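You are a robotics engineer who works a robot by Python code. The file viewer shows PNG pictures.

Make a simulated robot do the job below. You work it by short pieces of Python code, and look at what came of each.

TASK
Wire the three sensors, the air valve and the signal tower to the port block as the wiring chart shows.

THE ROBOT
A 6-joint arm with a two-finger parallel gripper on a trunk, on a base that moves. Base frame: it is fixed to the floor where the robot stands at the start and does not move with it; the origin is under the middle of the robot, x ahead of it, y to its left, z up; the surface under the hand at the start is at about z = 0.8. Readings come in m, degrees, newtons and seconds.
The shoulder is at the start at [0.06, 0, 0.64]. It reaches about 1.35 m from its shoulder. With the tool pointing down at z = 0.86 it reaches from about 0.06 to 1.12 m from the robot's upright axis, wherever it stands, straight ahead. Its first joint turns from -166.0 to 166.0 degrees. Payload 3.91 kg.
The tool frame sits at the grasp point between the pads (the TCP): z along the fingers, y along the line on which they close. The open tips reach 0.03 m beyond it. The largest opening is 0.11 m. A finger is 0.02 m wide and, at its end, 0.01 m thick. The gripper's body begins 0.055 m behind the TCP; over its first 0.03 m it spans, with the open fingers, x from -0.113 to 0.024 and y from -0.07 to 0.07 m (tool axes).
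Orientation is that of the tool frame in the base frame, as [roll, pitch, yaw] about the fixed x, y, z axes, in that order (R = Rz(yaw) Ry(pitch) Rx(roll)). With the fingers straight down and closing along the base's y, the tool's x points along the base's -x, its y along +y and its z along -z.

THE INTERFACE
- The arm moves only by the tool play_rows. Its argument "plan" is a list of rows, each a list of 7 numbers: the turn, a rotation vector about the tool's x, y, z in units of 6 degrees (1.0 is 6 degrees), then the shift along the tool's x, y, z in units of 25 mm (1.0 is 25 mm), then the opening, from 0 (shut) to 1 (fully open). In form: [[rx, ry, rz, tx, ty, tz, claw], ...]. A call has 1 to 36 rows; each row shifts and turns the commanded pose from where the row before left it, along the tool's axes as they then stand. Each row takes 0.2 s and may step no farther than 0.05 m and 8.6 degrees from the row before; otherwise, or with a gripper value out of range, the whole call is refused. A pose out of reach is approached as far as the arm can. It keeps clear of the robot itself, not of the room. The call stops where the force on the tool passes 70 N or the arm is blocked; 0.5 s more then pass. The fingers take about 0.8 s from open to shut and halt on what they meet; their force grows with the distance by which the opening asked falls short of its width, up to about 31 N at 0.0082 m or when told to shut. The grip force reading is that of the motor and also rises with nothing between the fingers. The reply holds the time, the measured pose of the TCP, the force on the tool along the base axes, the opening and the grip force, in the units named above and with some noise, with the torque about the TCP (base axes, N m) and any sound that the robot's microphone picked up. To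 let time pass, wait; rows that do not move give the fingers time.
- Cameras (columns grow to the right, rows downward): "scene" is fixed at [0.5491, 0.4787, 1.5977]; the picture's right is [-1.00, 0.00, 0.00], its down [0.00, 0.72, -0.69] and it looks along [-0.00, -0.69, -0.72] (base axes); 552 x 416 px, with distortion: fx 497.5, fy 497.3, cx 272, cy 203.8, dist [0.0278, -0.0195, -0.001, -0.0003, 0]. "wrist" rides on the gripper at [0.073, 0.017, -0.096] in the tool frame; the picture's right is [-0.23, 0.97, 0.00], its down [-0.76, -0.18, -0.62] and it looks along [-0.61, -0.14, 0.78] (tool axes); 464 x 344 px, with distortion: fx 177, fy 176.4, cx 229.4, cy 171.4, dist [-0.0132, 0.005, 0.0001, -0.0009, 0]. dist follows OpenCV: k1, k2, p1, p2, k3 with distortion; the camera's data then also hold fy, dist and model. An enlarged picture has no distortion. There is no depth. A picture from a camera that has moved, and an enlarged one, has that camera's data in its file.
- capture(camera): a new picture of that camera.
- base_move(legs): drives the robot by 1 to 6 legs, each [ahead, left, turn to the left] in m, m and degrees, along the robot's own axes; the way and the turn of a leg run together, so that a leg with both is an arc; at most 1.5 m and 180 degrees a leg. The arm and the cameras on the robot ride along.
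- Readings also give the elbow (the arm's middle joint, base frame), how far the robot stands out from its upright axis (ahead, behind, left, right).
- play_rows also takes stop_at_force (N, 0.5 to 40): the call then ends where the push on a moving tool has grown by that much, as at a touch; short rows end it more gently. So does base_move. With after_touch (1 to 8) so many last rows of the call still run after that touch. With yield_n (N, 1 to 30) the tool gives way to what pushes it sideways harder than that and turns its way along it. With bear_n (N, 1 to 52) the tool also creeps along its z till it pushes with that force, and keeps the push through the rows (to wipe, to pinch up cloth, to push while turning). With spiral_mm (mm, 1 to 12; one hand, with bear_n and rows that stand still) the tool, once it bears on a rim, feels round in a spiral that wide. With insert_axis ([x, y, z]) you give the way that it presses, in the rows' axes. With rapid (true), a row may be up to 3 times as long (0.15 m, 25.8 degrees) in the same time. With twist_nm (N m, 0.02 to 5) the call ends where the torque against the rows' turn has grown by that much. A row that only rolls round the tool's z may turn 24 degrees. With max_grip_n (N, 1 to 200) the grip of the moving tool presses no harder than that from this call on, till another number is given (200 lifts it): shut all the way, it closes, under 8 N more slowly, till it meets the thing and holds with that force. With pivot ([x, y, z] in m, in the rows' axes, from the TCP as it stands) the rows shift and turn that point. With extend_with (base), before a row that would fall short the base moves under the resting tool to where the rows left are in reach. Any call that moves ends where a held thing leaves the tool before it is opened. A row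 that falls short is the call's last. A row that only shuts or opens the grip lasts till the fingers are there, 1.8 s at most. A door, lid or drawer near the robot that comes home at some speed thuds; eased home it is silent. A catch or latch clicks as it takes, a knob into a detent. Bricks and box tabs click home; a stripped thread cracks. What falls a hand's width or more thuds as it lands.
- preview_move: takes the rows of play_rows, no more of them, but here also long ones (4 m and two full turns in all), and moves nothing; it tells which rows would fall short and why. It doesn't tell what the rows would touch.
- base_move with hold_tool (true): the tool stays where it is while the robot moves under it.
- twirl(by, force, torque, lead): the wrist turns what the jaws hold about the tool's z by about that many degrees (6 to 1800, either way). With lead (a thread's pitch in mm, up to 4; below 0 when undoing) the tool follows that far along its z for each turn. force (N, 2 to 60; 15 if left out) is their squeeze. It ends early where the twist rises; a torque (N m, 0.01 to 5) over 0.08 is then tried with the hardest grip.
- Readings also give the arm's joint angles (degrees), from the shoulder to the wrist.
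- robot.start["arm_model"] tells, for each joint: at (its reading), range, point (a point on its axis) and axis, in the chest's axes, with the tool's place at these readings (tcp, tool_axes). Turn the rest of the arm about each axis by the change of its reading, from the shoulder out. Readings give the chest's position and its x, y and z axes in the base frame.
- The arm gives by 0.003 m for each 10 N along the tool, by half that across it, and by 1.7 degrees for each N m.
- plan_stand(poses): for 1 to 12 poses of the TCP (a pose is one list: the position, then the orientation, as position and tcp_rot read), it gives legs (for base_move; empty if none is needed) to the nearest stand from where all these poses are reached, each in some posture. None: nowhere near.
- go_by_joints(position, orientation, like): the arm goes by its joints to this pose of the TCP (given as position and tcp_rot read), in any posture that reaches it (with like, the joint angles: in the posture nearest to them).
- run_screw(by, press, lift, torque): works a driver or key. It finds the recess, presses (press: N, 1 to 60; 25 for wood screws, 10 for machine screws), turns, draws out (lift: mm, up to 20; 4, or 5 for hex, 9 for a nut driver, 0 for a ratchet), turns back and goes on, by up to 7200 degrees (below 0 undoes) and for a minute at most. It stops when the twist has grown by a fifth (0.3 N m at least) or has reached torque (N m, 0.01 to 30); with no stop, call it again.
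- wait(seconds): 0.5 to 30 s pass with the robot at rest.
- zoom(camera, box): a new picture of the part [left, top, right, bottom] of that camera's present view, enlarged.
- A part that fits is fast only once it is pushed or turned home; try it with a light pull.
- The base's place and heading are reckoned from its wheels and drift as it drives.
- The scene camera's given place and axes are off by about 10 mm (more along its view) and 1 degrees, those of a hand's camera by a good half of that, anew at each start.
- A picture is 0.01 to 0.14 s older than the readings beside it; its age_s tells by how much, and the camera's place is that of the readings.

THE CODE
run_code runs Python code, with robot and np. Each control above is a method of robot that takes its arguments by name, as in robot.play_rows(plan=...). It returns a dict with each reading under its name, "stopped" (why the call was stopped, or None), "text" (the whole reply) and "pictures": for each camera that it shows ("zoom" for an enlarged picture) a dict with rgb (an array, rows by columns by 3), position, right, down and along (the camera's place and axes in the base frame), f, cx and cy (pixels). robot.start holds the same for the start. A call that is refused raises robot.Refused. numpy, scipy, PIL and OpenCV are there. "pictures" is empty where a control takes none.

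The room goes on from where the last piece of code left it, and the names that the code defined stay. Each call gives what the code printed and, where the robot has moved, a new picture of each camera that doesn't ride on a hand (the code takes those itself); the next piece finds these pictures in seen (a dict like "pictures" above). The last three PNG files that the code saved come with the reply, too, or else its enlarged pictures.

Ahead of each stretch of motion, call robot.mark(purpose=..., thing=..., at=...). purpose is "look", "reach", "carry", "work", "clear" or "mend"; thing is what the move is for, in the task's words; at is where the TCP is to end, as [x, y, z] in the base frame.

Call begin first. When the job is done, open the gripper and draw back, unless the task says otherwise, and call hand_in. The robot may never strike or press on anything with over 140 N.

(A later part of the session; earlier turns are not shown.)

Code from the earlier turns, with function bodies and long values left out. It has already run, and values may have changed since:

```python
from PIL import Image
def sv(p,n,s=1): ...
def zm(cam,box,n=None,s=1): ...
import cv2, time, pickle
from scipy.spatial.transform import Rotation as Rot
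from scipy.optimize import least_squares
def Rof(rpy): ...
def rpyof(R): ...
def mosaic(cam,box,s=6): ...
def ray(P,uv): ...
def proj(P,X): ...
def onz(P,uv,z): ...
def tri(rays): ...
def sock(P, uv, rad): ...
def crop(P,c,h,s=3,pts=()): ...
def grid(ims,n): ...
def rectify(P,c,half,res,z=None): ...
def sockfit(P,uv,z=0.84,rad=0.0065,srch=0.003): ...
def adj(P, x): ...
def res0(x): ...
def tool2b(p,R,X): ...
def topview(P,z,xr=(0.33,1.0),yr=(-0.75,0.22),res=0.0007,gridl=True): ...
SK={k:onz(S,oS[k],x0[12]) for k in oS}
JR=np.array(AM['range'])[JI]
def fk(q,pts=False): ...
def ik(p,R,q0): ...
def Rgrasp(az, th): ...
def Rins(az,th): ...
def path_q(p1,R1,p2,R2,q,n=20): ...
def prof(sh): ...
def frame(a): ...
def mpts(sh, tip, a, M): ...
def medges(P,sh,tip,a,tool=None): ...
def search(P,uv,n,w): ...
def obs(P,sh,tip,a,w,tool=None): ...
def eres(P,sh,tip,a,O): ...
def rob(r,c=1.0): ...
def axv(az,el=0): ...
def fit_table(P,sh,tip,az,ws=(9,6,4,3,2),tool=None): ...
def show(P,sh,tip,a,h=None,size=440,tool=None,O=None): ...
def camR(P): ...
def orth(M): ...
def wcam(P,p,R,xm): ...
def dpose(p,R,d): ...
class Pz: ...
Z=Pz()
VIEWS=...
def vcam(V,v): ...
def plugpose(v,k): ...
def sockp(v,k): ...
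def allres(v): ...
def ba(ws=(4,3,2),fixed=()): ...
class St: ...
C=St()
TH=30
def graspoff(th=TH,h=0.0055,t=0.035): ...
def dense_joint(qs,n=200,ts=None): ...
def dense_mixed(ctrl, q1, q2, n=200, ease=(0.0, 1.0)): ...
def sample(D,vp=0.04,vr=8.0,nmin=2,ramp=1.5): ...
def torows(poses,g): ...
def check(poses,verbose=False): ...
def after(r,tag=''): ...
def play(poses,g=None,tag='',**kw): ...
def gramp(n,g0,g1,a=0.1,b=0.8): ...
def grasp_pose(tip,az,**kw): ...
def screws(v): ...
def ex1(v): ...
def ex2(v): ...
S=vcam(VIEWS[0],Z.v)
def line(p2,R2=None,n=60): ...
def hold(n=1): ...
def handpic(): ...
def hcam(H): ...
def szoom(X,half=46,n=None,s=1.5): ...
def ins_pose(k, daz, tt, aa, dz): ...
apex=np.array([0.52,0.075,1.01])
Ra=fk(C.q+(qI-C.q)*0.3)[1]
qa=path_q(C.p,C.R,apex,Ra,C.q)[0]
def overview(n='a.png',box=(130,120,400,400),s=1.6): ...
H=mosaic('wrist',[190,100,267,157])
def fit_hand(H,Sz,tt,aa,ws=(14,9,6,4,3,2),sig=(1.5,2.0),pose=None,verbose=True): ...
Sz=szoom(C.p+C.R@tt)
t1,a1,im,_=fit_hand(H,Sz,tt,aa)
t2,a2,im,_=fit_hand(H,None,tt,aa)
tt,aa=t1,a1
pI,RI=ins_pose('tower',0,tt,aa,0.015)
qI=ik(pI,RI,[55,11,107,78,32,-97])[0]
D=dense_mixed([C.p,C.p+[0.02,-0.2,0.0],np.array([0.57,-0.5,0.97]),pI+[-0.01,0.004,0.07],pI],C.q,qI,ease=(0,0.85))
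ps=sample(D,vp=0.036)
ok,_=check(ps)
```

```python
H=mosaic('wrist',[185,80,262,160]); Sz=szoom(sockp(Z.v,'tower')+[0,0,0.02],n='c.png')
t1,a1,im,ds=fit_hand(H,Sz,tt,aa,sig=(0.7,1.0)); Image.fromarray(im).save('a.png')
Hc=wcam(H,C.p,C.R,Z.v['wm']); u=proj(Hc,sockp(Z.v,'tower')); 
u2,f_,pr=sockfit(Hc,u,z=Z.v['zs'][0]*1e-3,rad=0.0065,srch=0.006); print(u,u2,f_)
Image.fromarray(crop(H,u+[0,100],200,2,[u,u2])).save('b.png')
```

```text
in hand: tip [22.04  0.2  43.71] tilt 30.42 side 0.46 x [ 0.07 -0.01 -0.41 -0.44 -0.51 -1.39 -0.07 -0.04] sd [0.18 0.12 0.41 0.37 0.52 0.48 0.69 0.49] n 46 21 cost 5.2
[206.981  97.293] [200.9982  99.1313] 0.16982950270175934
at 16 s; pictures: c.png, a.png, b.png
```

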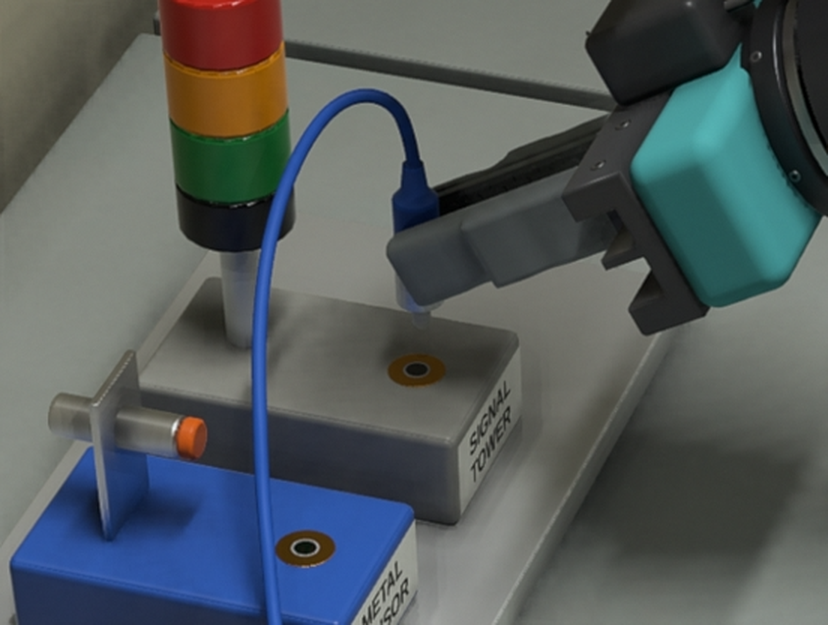

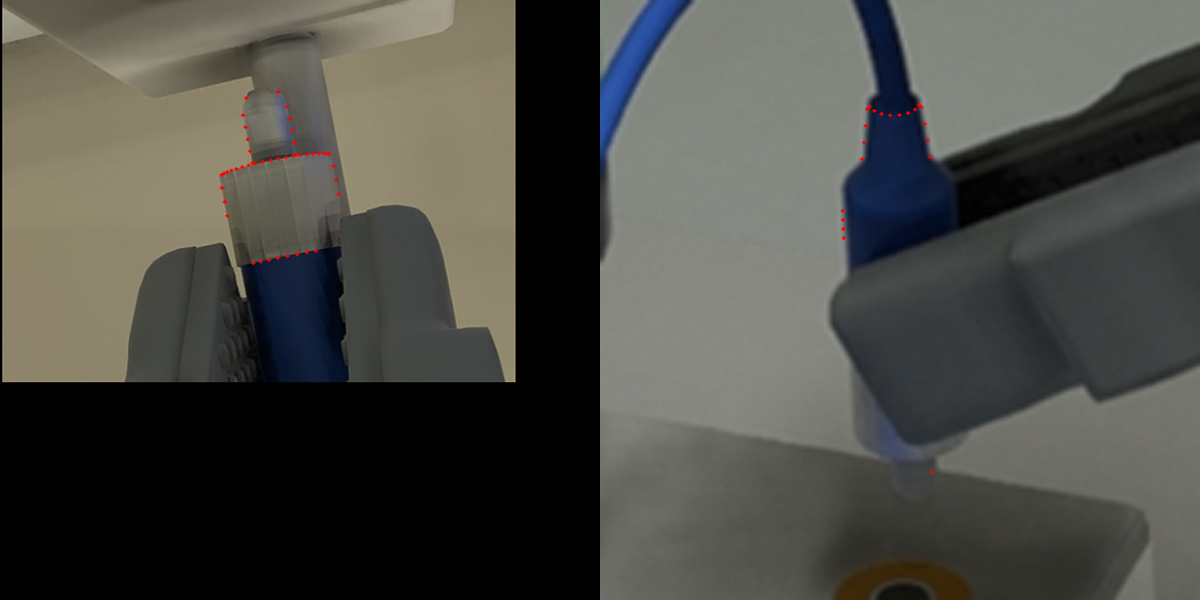

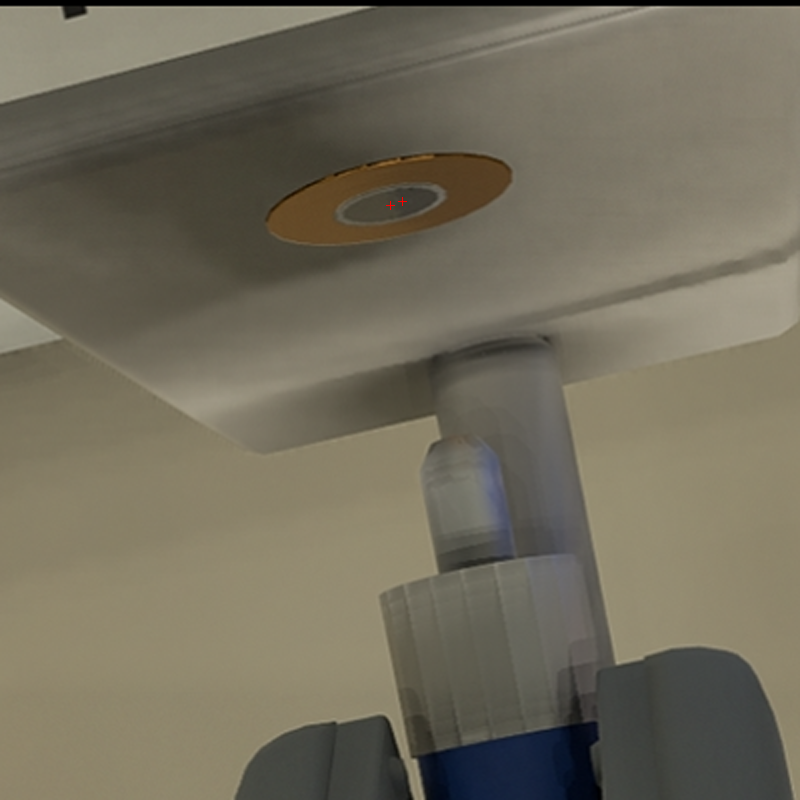

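```python
def wzoom(X,p=None,R=None):
    p=C.p if p is None else p; R=C.R if R is None else R
    u=proj(wcam({'f':177.,'cx':229.4,'cy':171.4},p,R,Z.v['wm']),X); hx,hy=464/12,344/12
    l=float(np.clip(u[0]-hx,0,464-2*hx)); t=float(np.clip(u[1]-hy,0,344-2*hy))
    return zm('wrist',[l,t,l+2*hx,t+2*hy])
def wsock(k,P=None):
    X=sockp(Z.v,k); P=wzoom(X) if P is None else P; Pc=wcam(P,C.p,C.R,Z.v['wm']); u=proj(Pc,X)
    u2,f_,_=sockfit(Pc,u,z=X[2],rad=0.0055,srch=0.006); return P,u2,f_,u
def add_sock_view(ks):
    n=sum(k[0]=='d' for k in Z.v); d=f'd{n}'; Z.v[d]=np.zeros(6)
    for k in ks:
        P,u2,f_,u=wsock(k); print(k,(u2-u).round(1),round(f_,2))
        if f_<0.35: VIEWS.append(dict(P=P,cam='wrist',p=C.p.copy(),R=C.R.copy(),d=d,sock={k:u2},plugs=[],O={}))
    return d
def align(k,H,Sz,tt,aa,us,sig=(0.7,1.0)):
    # joint fit: plug in hand (wrist + scene), hand offset, socket along the scene ray
    p,R=C.p,C.R; sh=Z.v['sh']; Ph=hcam(H); tool0=(np.zeros(3),np.eye(3),0.0135); a0,e1,e2=frame(aa)
    X0=sockp(Z.v,k); dS=X0-S['position']; dS/=np.linalg.norm(dS)
    def un(x):
        a=a0+np.radians(x[3])*e1+np.radians(x[4])*e2; a/=np.linalg.norm(a)
        return tt-a0*0.03+x[:3]*1e-3+a*0.03,a
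    x=np.zeros(9)
    for w in (12,8,5,3,2):
        t,a=un(x); Oh=obs(Ph,sh,t,a,w,tool0); Os=obs(Sz,sh,p+R@t+x[5:8]*1e-3,R@a,min(w,6),(p+x[5:8]*1e-3,R,0.0145))
        def f(x):
            t,a=un(x); r=[rob(eres(Ph,sh,t,a,Oh),max(1,w/3))/1.2,x[:3]/np.array([sig[0],0.3,sig[0]]),x[3:5]/sig[1],x[5:8]/1.2,x[8:]/0.8]
            if len(Os[0]): r.append(rob(eres(Sz,sh,p+R@t+x[5:8]*1e-3,R@a,Os),max(1,w/3))/1.0)
            if us is not None: r.append((proj(wcam(H,p+x[5:8]*1e-3,R,Z.v['wm']),X0+dS*x[8]*1e-3)-us)/1.0)
            return np.concatenate(r)
        o=least_squares(f,x); x=o.x
    def err(x): t,a=un(x); return (X0+dS*x[8]*1e-3-(p+R@t+x[5:8]*1e-3))*1e3
    Je=np.stack([(err(x+np.eye(9)[i]*0.01)-err(x))/0.01 for i in range(9)],1); cov=Je@np.linalg.inv(o.jac.T@o.jac)@Je.T
    t,a=un(x); print('tip in hand',(t*1e3).round(2),'tilt',np.degrees(np.arctan2(a[2],a[0])).round(2),'axis in base (deg off)',np.degrees((R@a)[:2]).round(2),'x',x.round(2),'n',len(Oh[0]),len(Os[0]),'cost',round(o.cost,1))
    print('socket - tip mm',err(x).round(2),'sd',np.sqrt(np.diag(cov)).round(2))
    im=np.hstack([show(Ph,sh,t,a,size=600,tool=tool0),show(Sz,sh,p+R@t+x[5:8]*1e-3,R@a,size=600,tool=(p,R,0.0145))])
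    return t,a,err(x)*1e-3,im
t2,a2,e,im=align('tower',H,Sz,tt,aa,u2)
d=add_sock_view(['tower','metal']); Zold=dict(Z.v); sd=ba((2,)); S=vcam(VIEWS[0],Z.v)
for k in SK: print(k,(sockp(Z.v,k)*1e3).round(1),end='; ')
Sz=szoom(sockp(Z.v,'tower')+[0,0,0.02]); t2,a2,e,im=align('tower',H,Sz,tt,aa,u2); Image.fromarray(im).save('a.png')
```

```text
tip in hand [22.1   0.21 43.77] tilt 29.7 axis in base (deg off) [-0.11  0.8 ] x [-0.07 -0.08 -0.02 -0.8   0.13 -2.09  1.37  0.43  0.56] n 46 25 cost 8.1
socket - tip mm [  2.19  -2.17 -15.81] sd [0.29 0.21 0.15]
tower [-6.1  1.9] 0.17
metal [-24.6   6.1] 0.07
cost 73.74884332272492 2608
sc [-0.25 -0.72  0.27 13.7   0.05 -1.86] [0.04 0.06 0.08 1.32 1.3  1.34]
wm [-0.01  0.18 -0.19 -0.28 -0.48 -0.03] [0.04 0.1  0.06 0.31 0.11 0.78]
zs [844.94] [0.84]
zp [807.01] [0.9]
sh [ 9.57 20.65 41.5  44.53 53.4   2.71  6.89  6.54  4.13  3.02] [0.16 0.16 1.   0.99 0.2  0.04 0.04 0.03 0.16 0.08]
d0 [ 0.02  0.02  0.01  0.27 -0.3  -0.85] [0.06 0.1  0.07 0.5  0.49 0.55]
d1 [0.03 0.09 0.12 0.22 0.06 0.39] [0.09 0.08 0.07 0.51 0.57 0.47]
scr [ 23.32  25.19  45.92 -64.14] [0.28 0.07 0.12 0.79]
tipz [29.16] [0.84]
d2 [ 0.04 -0.    0.02 -0.55  0.24  0.47] [0.08 0.12 0.12 0.62 0.63 0.55]
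photo [846.3  31.1 844.9]; gate [821.2 -44.8 844.9]; valve [ 796.2 -120.8  844.9]; IN1 [ 781.4 -204.3  844.9]; IN2 [ 768.3 -244.2  844.9]; IN3 [ 755.1 -284.1  844.9]; SAFE [ 742.  -323.9  844.9]; OUT1 [ 728.8 -363.9  844.9]; OUT2 [ 715.6 -403.8  844.9]; OUT3 [ 702.5 -443.7  844.9]; metal [ 660.1 -534.   844.9]; tower [ 631.9 -619.2  844.9]; tip in hand [21.84  0.14 43.54] tilt 29.47 axis in base (deg off) [-0.36  0.8 ] x [-0.38 -0.11 -0.14 -0.79  0.37 -0.82  0.22  0.51  0.14] n 46 24 cost 5.3
socket - tip mm [  2.41  -2.31 -16.  ] sd [0.35 0.23 0.15]
at 16 s; pictures: a.png
```

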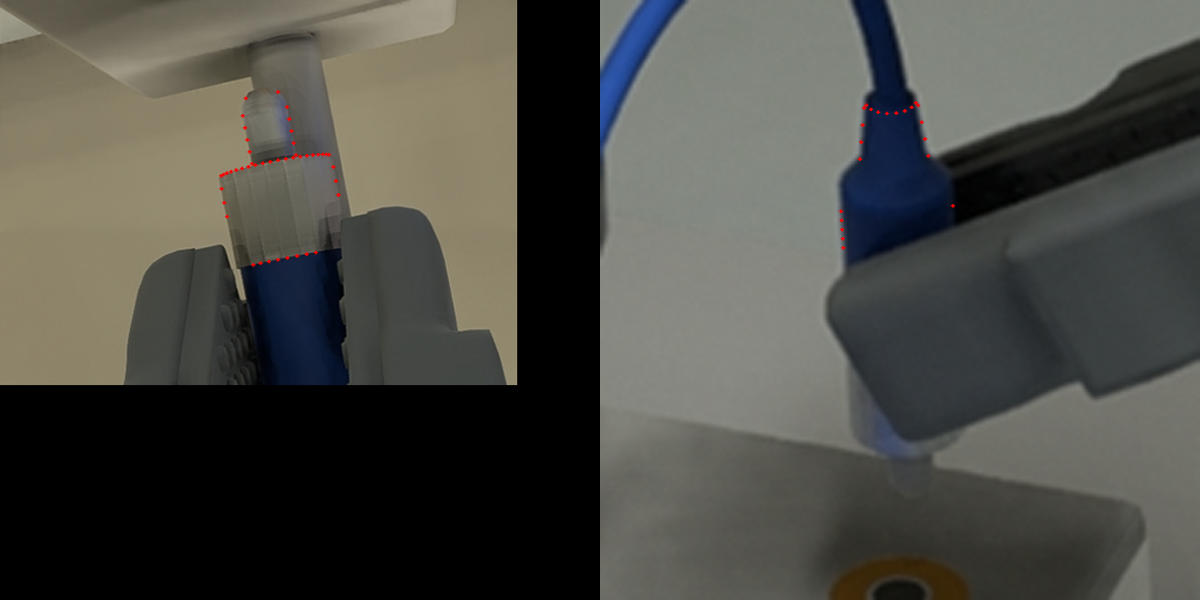

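```python
tt,aa=t2,a2; e=np.array([0.0023,-0.00225,-0.016]); pTouch=C.p+e; pSeat=pTouch-[0,0,0.0096]
robot.mark(purpose='work',thing='blue lead plug, pressed into the signal tower socket',at=pSeat.tolist())
ps=[(pTouch+[0,0,z],C.R.copy()) for z in (0.009,0.004,0.0005,-0.0025,-0.0055,-0.0085,-0.0105)]
ps[0]=(ps[0][0]-np.r_[e[:2],0]*0.25,C.R.copy())
r=play(ps,tag='insert',stop_at_force=14); print('depth',(pTouch-np.array(r['position']))*1e3); print(r['text'])
H=mosaic('wrist',[190,100,267,157]); sv(H,'a.png',2); Sz=szoom(sockp(Z.v,'tower')+[0,0,0.02],n='c.png')
```

```text
insert t 18.3 stopped None pos [ 0.6061 -0.6097  0.88  ] meas-cmd mm [-1.1  1.5  5.4] deg [-0.32 -0.59  0.1 ] F [1.6, -1.3, 11.8] T [-0.14, -0.35, 0.02] w 0.0126 31.5 q [55.9, 11.9, 0.0, 107.5, 80.9, 32.5, -99.8]
    {"joints allow a turn about the tool's z of": [270.0, -70.0]}
depth [ 1.086  -1.5258  5.0633]
clock: 18.3
position: [0.6061, -0.6097, 0.88]
tcp_rot: [180.0, 60.6, 161.7]
ft_force: [1.6, -1.3, 11.8]
ft_torque: [-0.14, -0.35, 0.02]
gripper_width: 0.0126
gripper_force: 31.5
joint angles: [55.9, 11.9, 0.0, 107.5, 80.9, 32.5, -99.8]
elbow: [0.1557, -0.1389, 1.2092]
joints allow a turn about the tool's z of: [270.0, -70.0]
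robot x, y, heading: [0.0036, 0.0025, 0.0]
stands out: [0.64, 0.305, 0.305, 0.652]
chest position: [0.0613, -0.0011, 0.6405]
chest axes: [[1.0, 0.0001, -0.0021], [-0.0001, 1.0, 0.0019], [0.0021, -0.0019, 1.0]]
at 18 s; pictures: scene, a.png, c.png
```

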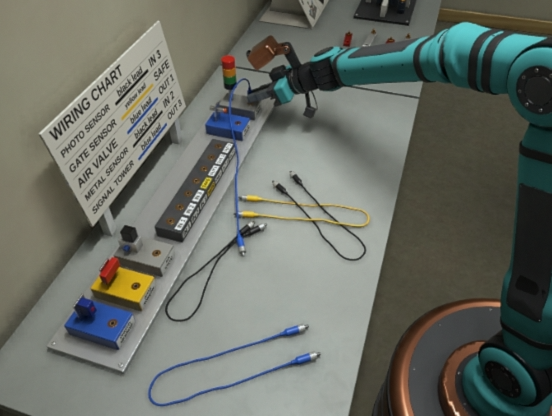

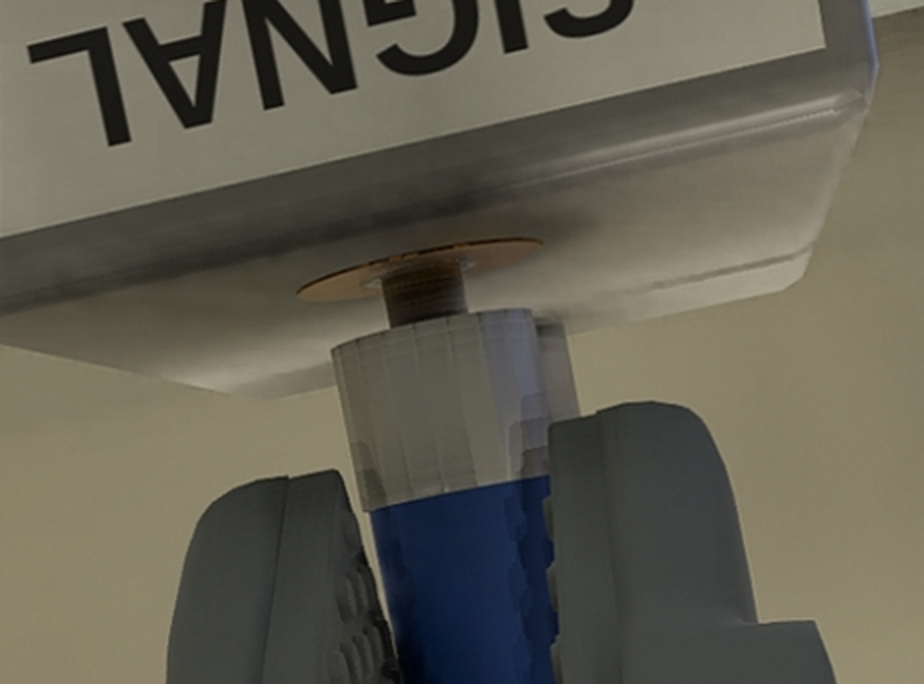

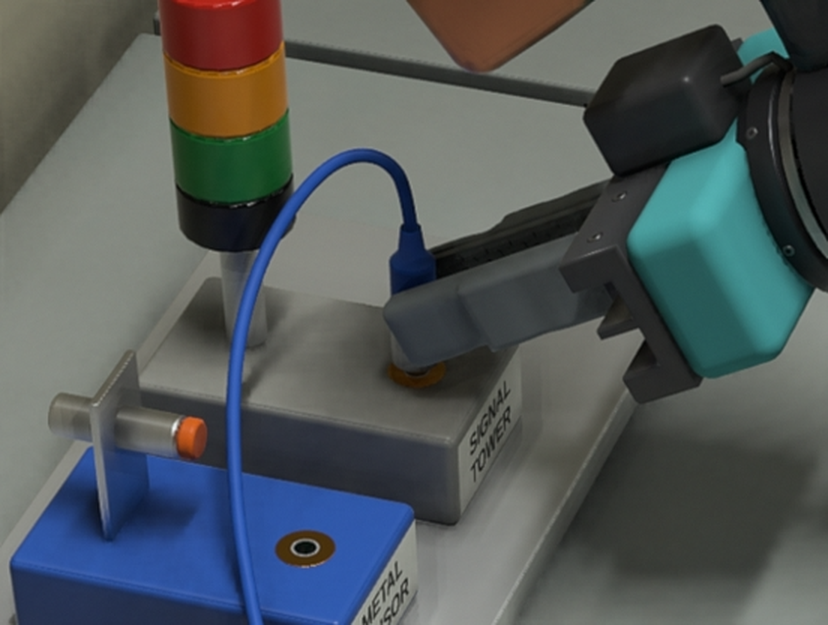

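```python
p_=C.p.copy(); ps=[(p_-[0,0,z],C.R.copy()) for z in (0.002,0.004,0.006,0.007)]
r=play(ps,tag='press',stop_at_force=16); print('depth',(pTouch-np.array(r['position']))*1e3)
H=mosaic('wrist',[190,100,267,157]); sv(H,'a.png',2); Sz=szoom(sockp(Z.v,'tower')+[0,0,0.02],n='c.png')
```

```text
press t 19.3 stopped None pos [ 0.6067 -0.6105  0.8755] meas-cmd mm [-0.5  0.7  7.9] deg [-0.46 -0.86  0.01] F [2.6, -1.2, 17.2] T [-0.14, -0.43, 0.01] w 0.0126 31.1 q [55.9, 12.1, 0.0, 107.8, 82.1, 32.5, -101.1]
    {"joints allow a turn about the tool's z of": [270.0, -70.0], 'heard': 'snap'}
depth [ 0.486  -0.7258  9.5633]
at 19 s; pictures: scene, a.png, c.png
```

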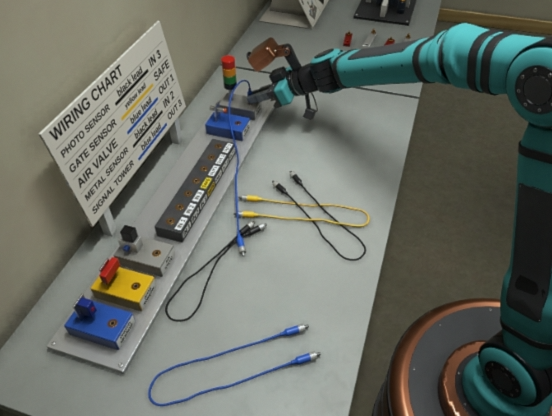

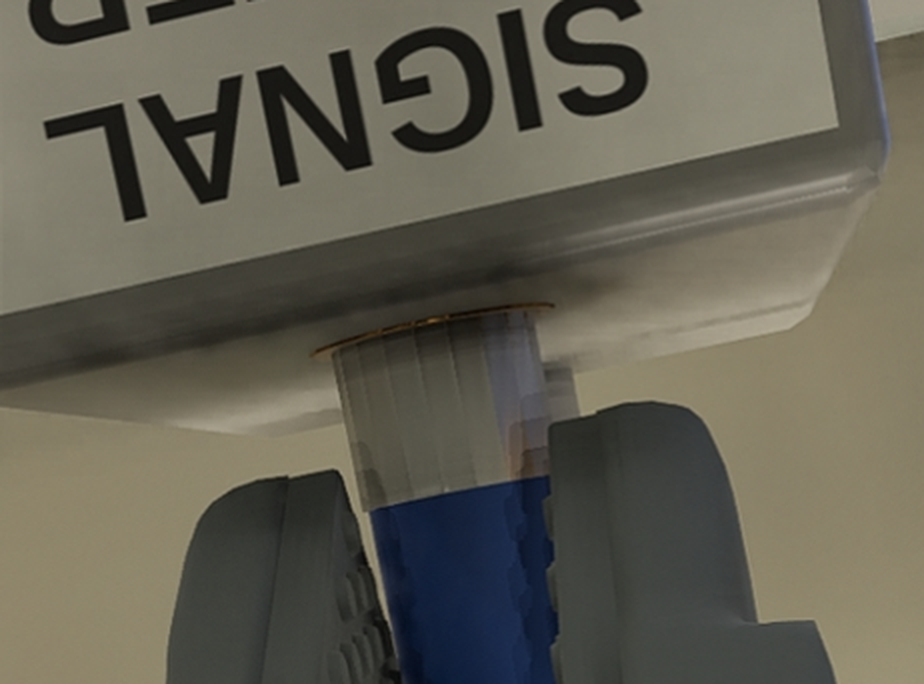

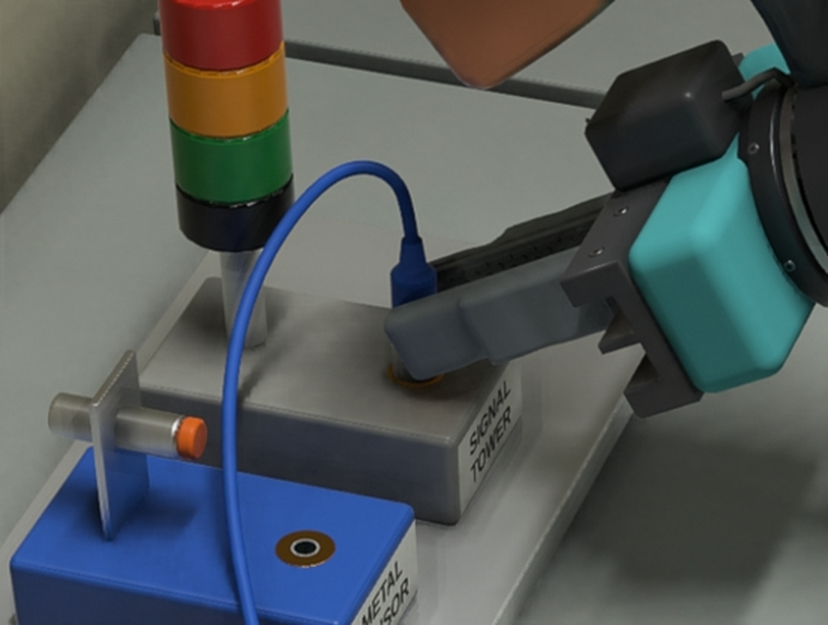

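```python
p_=C.p.copy(); ps=[(p_+[0,0,z],C.R.copy()) for z in (0.005,0.0097,0.0097,0.0097)]
robot.mark(purpose='work',thing='light pull on the plug in the signal tower socket',at=ps[-1][0].tolist())
r=play(ps,tag='pull'); print('depth',(pTouch-np.array(r['position']))*1e3)
H=mosaic('wrist',[190,100,267,157]); sv(H,'a.png',1.5)
S2=adj(mosaic('scene',[205,190,297,275]),Z.v['sc']); sv(S2,'b.png',2)
```

```text
pull t 20.2 stopped None pos [ 0.6066 -0.6108  0.8745] meas-cmd mm [-0.6  0.4 -2.8] deg [ 0.06  0.23 -0.13] F [-0.2, 0.4, -4.1] T [0.04, 0.05, 0.0] w 0.0126 30.9 q [55.8, 12.0, 0.0, 107.4, 79.3, 32.4, -98.3]
    {'mean force': [0.72, 0.45, -1.7], "joints allow a turn about the tool's z of": [270.0, -70.0]}
depth [ 0.586  -0.4258 10.5633]
at 20 s; pictures: scene, a.png, b.png
```

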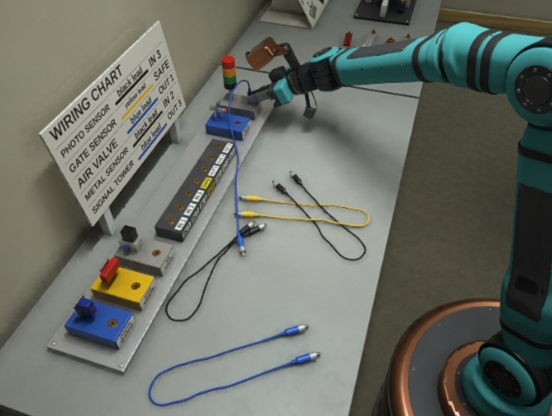

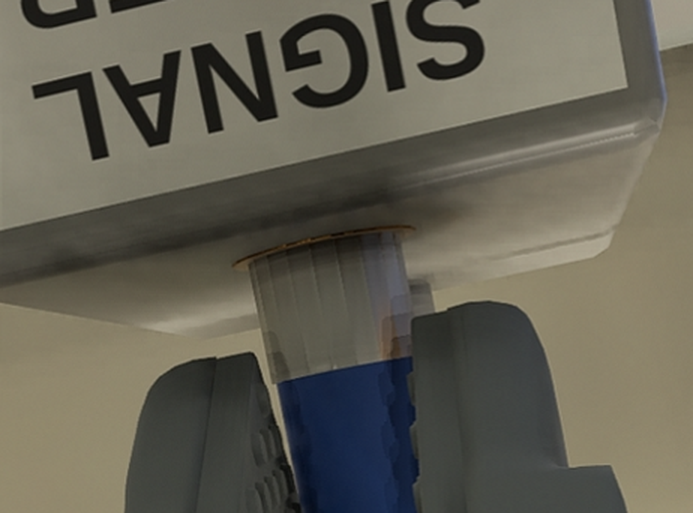

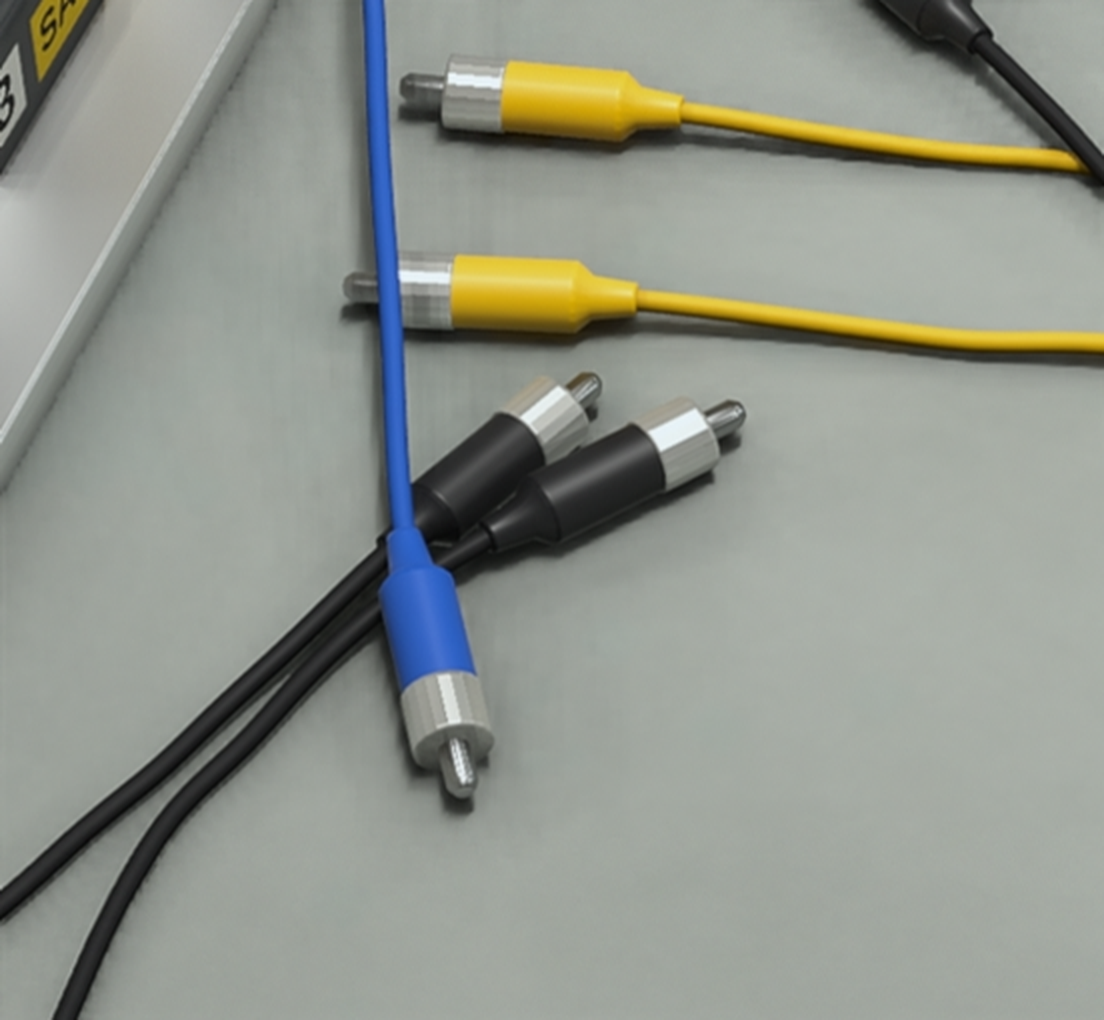

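```python
ZT=0.7992  # table height
def fit_free(Ps,tip,az,el=0,ws=(9,6,4,3,2),zsig=0.3,elsig=6,tools=None,rest=True):
    sh=Z.v['sh']; x=np.r_[tip*1e3,az,el]; tools=tools or [None]*len(Ps)
    for w in ws:
        Os=[obs(P,sh,x[:3]*1e-3,axv(x[3],x[4]),w,tl) for P,tl in zip(Ps,tools)]
        def f(x):
            a=axv(x[3],x[4]); zf=x[2]-a[2]*sh[0]-sh[6]; zb=x[2]-a[2]*sh[2]-sh[7]
            r=[rob(eres(P,sh,x[:3]*1e-3,a,O),max(1,w/3))/1.5 for P,O in zip(Ps,Os) if len(O[0])]
            return np.concatenate(r+[[(min(zf,zb)-ZT*1e3)/zsig,(x[4]-el)/elsig]])
        o=least_squares(f,x); x=o.x
    print('tip',x[:3].round(1),'az',x[3].round(1),'el',x[4].round(1),'sd',np.sqrt(np.diag(np.linalg.inv(o.jac.T@o.jac))).round(2),'cost',round(o.cost,1),[len(O[0]) for O in Os])
    return x[:3]*1e-3,x[3],x[4]
def guess(P,ut,ub,s):
    a,b=[onz(P,np.array(u)/s,ZT+0.007) for u in (ut,ub)]; az=np.degrees(np.arctan2(*(a-b)[[1,0]])); return (a+b)/2+axv(az)*0.0267,az
ZT=Z.v['zp'][0]*1e-3-0.0069
g=guess(S2,(462,790),(404,533),2); tB,azB,elB=fit_free([S2],*g,el=-4)
g=guess(S2,(598,380),(390,545),2); t3,az3,el3=fit_free([S2],*g,elsig=1)
g=guess(S2,(742,410),(487,540),2); t4,az4,el4=fit_free([S2],*g,elsig=1)
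im=topview(S2,ZT+0.003,xr=(0.56,0.73),yr=(-0.33,-0.08),res=0.0002)
def drawfoot(im,p,R,w,xr,yr,res):
    for sg in (1,-1):
        X=tool2b(p,R,[[-.01,sg*w/2,.03],[.01,sg*w/2,.03],[.01,sg*(w/2+.01),.03],[-.01,sg*(w/2+.01),.03],[-.01,sg*w/2,.03],[-.01,sg*w/2,.01],[-.01,sg*(w/2+.01),.01],[-.01,sg*(w/2+.01),.03]])
        cv2.polylines(im,[np.stack([(yr[1]-X[:,1])/res,(xr[1]-X[:,0])/res],1).astype(np.int32)],False,(255,0,255),1)
pg,Rg=grasp_pose(tB,azB); drawfoot(im,pg,Rg,0.024,(0.56,0.73),(-0.33,-0.08),0.0002)
Image.fromarray(im).save('a.png'); Image.fromarray(np.hstack([show(S2,Z.v['sh'],tB,axv(azB,elB)),show(S2,Z.v['sh'],t3,axv(az3,el3)),show(S2,Z.v['sh'],t4,axv(az4,el4))])).save('b.png')
```

```text
tip [ 631.2 -142.2  805.9] az 103.5 el -7.0 sd [0.14 0.27 0.32 0.27 0.54] cost 4.5 [104]
tip [ 611.3 -234.9  807.1] az -131.8 el 0.3 sd [0.22 0.32 0.32 0.63 0.73] cost 11.7 [98]
tip [ 585.8 -228.   807.1] az -143.2 el 0.3 sd [0.25 0.35 0.33 0.77 0.8 ] cost 21.3 [97]
at 20 s; pictures: a.png, b.png
```

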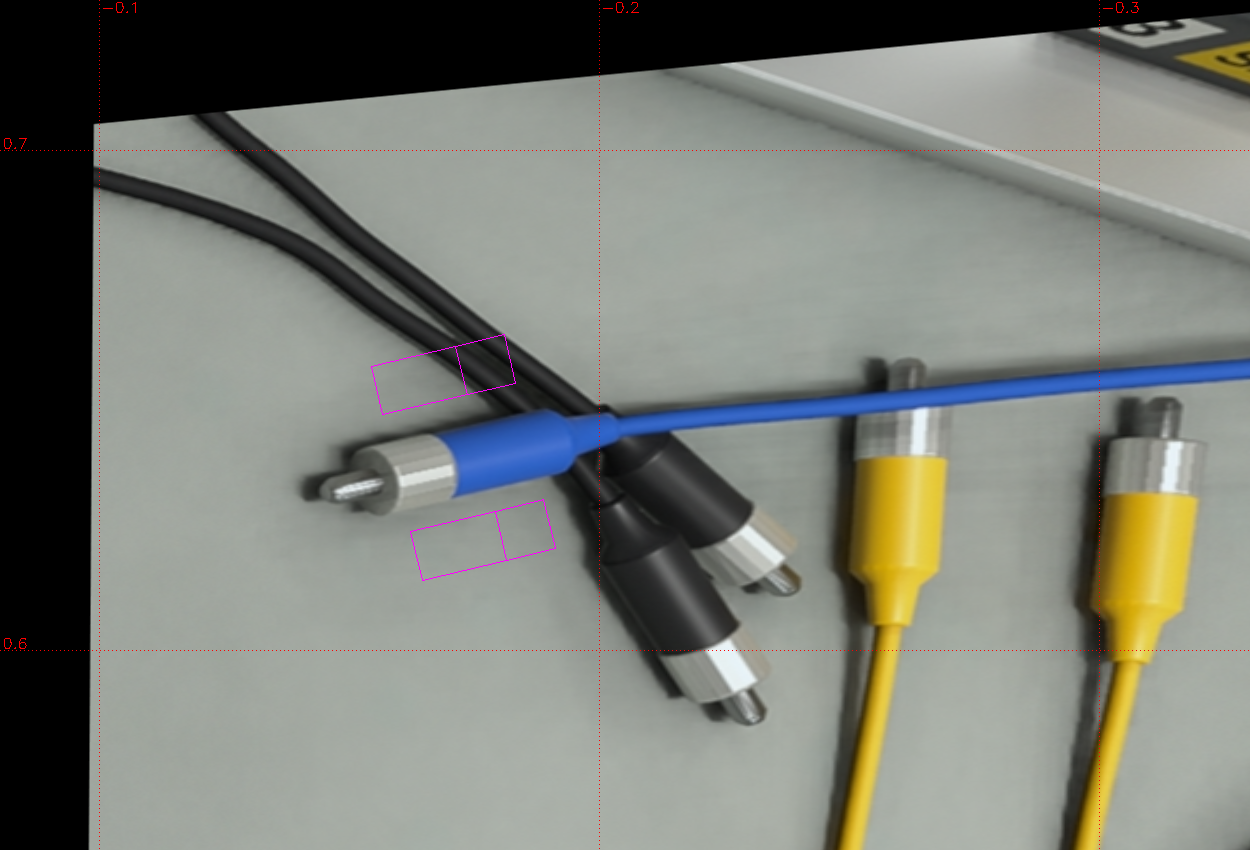

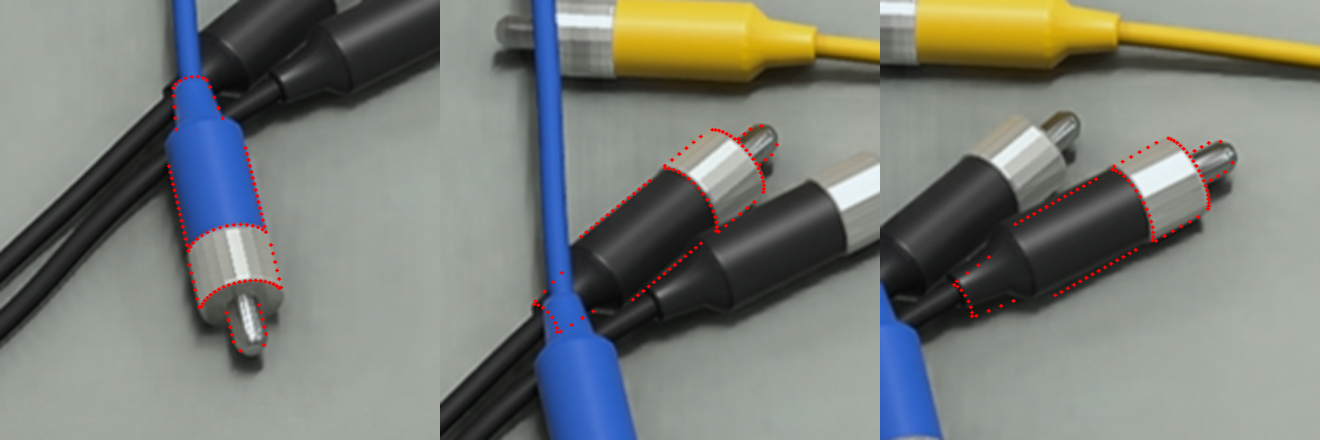

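```python
def grasp_pose2(tip,az,el=0,th=TH,h=0.006,t=0.035):
    R=Rgrasp(az,th+el); return tip-R@graspoff(th,h,t)[0],R
def qfor(p,R):
    # the in-range posture with the wrist bent the usual way
    az=-np.degrees(np.arctan2(p[1],p[0]-0.06)); best=None
    for q4 in (-70,0,70):
        for q6 in (-140,-70,0,70,140):
            q,e=ik(p,R,[az,0,118,q4,40,q6]); q=(q+180)%360-180
            if e<1e-4 and q[4]>0 and (q>JR[:,0]).all() and (q<JR[:,1]).all(): return q
    return None
def leave_to(pre,Rg,mid,back=0.11,ease=(0.15,0.95),app=0.07):
    q2=qfor(pre,Rg); print('q',q2)
    D=dense_mixed([C.p,C.p-C.R[:,2]*back,*mid,pre-Rg[:,2]*app,pre],C.q,q2,ease=ease); return sample(D)
pg,Rg=grasp_pose2(tB,azB,elB,h=0.0055,t=0.034); pre=pg-Rg[:,2]*0.045
ps=leave_to(pre,Rg,[np.array([0.52,-0.42,1.02])]); ok,_=check(ps,True)
print(robot.preview_move(plan=torows(ps,0.25))['text'])
```

```text
q [ 24.3909   8.4696 102.6175  18.113   83.864   47.81  ]
[ 0.597 -0.607  0.884] [ 56.  11. 108.  79.  33. -98.] {'finger': np.float64(0.86), 'body': np.float64(0.891), 'copper': np.float64(0.972), 'cam': np.float64(0.838)}
[ 0.572 -0.586  0.905] [ 57.   8. 110.  77.  34. -96.] {'finger': np.float64(0.882), 'body': np.float64(0.912), 'copper': np.float64(0.993), 'cam': np.float64(0.859)}
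[ 0.557 -0.556  0.925] [ 58.   5. 111.  72.  38. -88.] {'finger': np.float64(0.899), 'body': np.float64(0.927), 'copper': np.float64(1.009), 'cam': np.float64(0.88)}
[ 0.551 -0.526  0.939] [ 58.   3. 111.  67.  44. -78.] {'finger': np.float64(0.909), 'body': np.float64(0.934), 'copper': np.float64(1.015), 'cam': np.float64(0.899)}
[ 0.55  -0.499  0.948] [ 57.   2. 111.  63.  50. -69.] {'finger': np.float64(0.914), 'body': np.float64(0.938), 'copper': np.float64(1.016), 'cam': np.float64(0.916)}
[ 0.552 -0.473  0.954] [ 56.   1. 110.  59.  55. -59.] {'finger': np.float64(0.917), 'body': np.float64(0.941), 'copper': np.float64(1.013), 'cam': np.float64(0.932)}
[ 0.556 -0.447  0.958] [ 55.   1. 109.  55.  59. -50.] {'finger': np.float64(0.919), 'body': np.float64(0.943), 'copper': np.float64(1.008), 'cam': np.float64(0.948)}
[ 0.562 -0.422  0.96 ] [ 53.   1. 108.  52.  63. -41.] {'finger': np.float64(0.919), 'body': np.float64(0.945), 'copper': np.float64(1.001), 'cam': np.float64(0.964)}
[ 0.568 -0.398  0.961] [ 51.   1. 107.  48.  67. -32.] {'finger': np.float64(0.919), 'body': np.float64(0.948), 'copper': np.float64(0.992), 'cam': np.float64(0.98)}
[ 0.575 -0.374  0.96 ] [ 48.   1. 106.  45.  70. -23.] {'finger': np.float64(0.918), 'body': np.float64(0.951), 'copper': np.float64(0.983), 'cam': np.float64(0.994)}
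[ 0.583 -0.351  0.957] [ 46.   2. 105.  41.  73. -14.] {'finger': np.float64(0.916), 'body': np.float64(0.954), 'copper': np.float64(0.974), 'cam': np.float64(1.008)}
[ 0.592 -0.328  0.953] [ 43.   2. 104.  38.  76.  -5.] {'finger': np.float64(0.912), 'body': np.float64(0.955), 'copper': np.float64(0.964), 'cam': np.float64(1.017)}
[ 0.601 -0.305  0.948] [ 40.   3. 103.  34.  78.   4.] {'finger': np.float64(0.907), 'body': np.float64(0.953), 'copper': np.float64(0.95), 'cam': np.float64(1.02)}
[ 0.61  -0.284  0.941] [ 37.   4. 103.  31.  80.  13.] {'finger': np.float64(0.9), 'body': np.float64(0.951), 'copper': np.float64(0.938), 'cam': np.float64(1.021)}
[ 0.619 -0.262  0.932] [ 34.   5. 102.  27.  82.  22.] {'finger': np.float64(0.893), 'body': np.float64(0.949), 'copper': np.float64(0.927), 'cam': np.float64(1.019)}
[ 0.629 -0.241  0.922] [ 31.   6. 101.  24.  83.  31.] {'finger': np.float64(0.885), 'body': np.float64(0.946), 'copper': np.float64(0.918), 'cam': np.float64(1.013)}
[ 0.637 -0.221  0.908] [ 28.   7. 101.  21.  85.  40.] {'finger': np.float64(0.874), 'body': np.float64(0.941), 'copper': np.float64(0.908), 'cam': np.float64(1.002)}
[ 0.644 -0.202  0.889] [ 25.   8. 101.  18.  85.  48.] {'finger': np.float64(0.857), 'body': np.float64(0.93), 'copper': np.float64(0.895), 'cam': np.float64(0.984)}
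[ 0.644 -0.195  0.877] [ 24.   8. 103.  18.  84.  48.] {'finger': np.float64(0.846), 'body': np.float64(0.919), 'copper': np.float64(0.884), 'cam': np.float64(0.973)}
rows 19 limits ok True max dq [ 3.  4.  2.  5.  6. 10.] min|q5| 32.0 end q [ 24.   8. 103.  18.  84.  48.] lowest {'finger': 0.8459, 'body': 0.8906, 'copper': 0.8838, 'cam': 0.8375}
every row is in reach
at 20 s; pictures: scene
```

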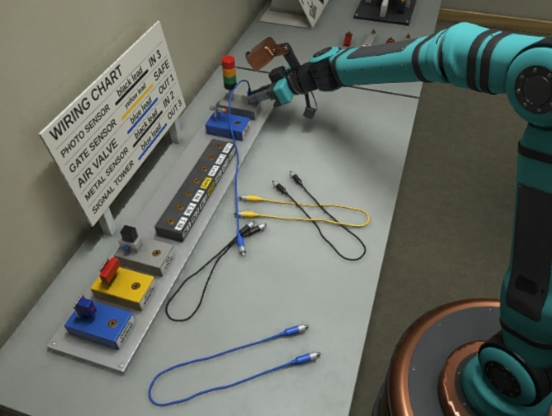

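```python
robot.mark(purpose='clear',thing='plug in the signal tower socket',at=C.p.tolist())
r=play(hold(),0.25,tag='open')
robot.mark(purpose='reach',thing='second plug of the signal tower lead',at=pg.tolist())
r=play(ps,0.25,tag='pre B1')
overview(box=(170,60,420,340),s=2)
def wplug(tip,az,el=0):
    P=wzoom(tip-axv(az,el)*0.026); return wcam(P,C.p,C.R,Z.v['wm'])
Pw=wplug(tB,azB,elB); Sz=szoom(tB); tl=(C.p,C.R,0.028)
tB2,azB2,elB2=fit_free([Pw,Sz],tB,azB,elB,ws=(16,10,6,4,3,2),zsig=1.0,tools=[tl,tl])
Image.fromarray(np.hstack([show(P,Z.v['sh'],tB2,axv(azB2,elB2),size=600,tool=tl) for P in (Pw,Sz)])).save('b.png')
sv(robot.capture(camera='wrist')['pictures']['wrist'],'c.png',2)
```

```text
open t 21.6 stopped None pos [ 0.6065 -0.6106  0.8748] meas-cmd mm [-0.7  0.6 -2.5] deg [ 0.06  0.23 -0.13] F [1.3, -0.3, -0.3] T [-0.03, 0.01, 0.0] w 0.0276 0.0 q [55.8, 12.0, 0.0, 107.4, 79.3, 32.3, -98.3]
    {'mean force': [0.1, 0.17, -0.47], "joints allow a turn about the tool's z of": [270.0, -70.0]}
pre B1 t 26.1 stopped None pos [ 0.6443 -0.1948  0.878 ] meas-cmd mm [0.4 0.5 0.6] deg [ 0.08 -0.08 -0.  ] F [0.1, -1.2, 0.4] T [0.0, 0.02, -0.02] w 0.0276 0.1 q [24.4, 8.2, 0.0, 102.5, 18.2, 84.1, 47.7]
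    {"joints allow a turn about the tool's z of": [120.0, -220.0]}
tip [ 629.9 -141.6  806.4] az 103.5 el -6.6 sd [0.08 0.08 0.29 0.16 0.64] cost 40.8 [102, 102]
at 26 s; pictures: scene, a.png, b.png, c.png
```

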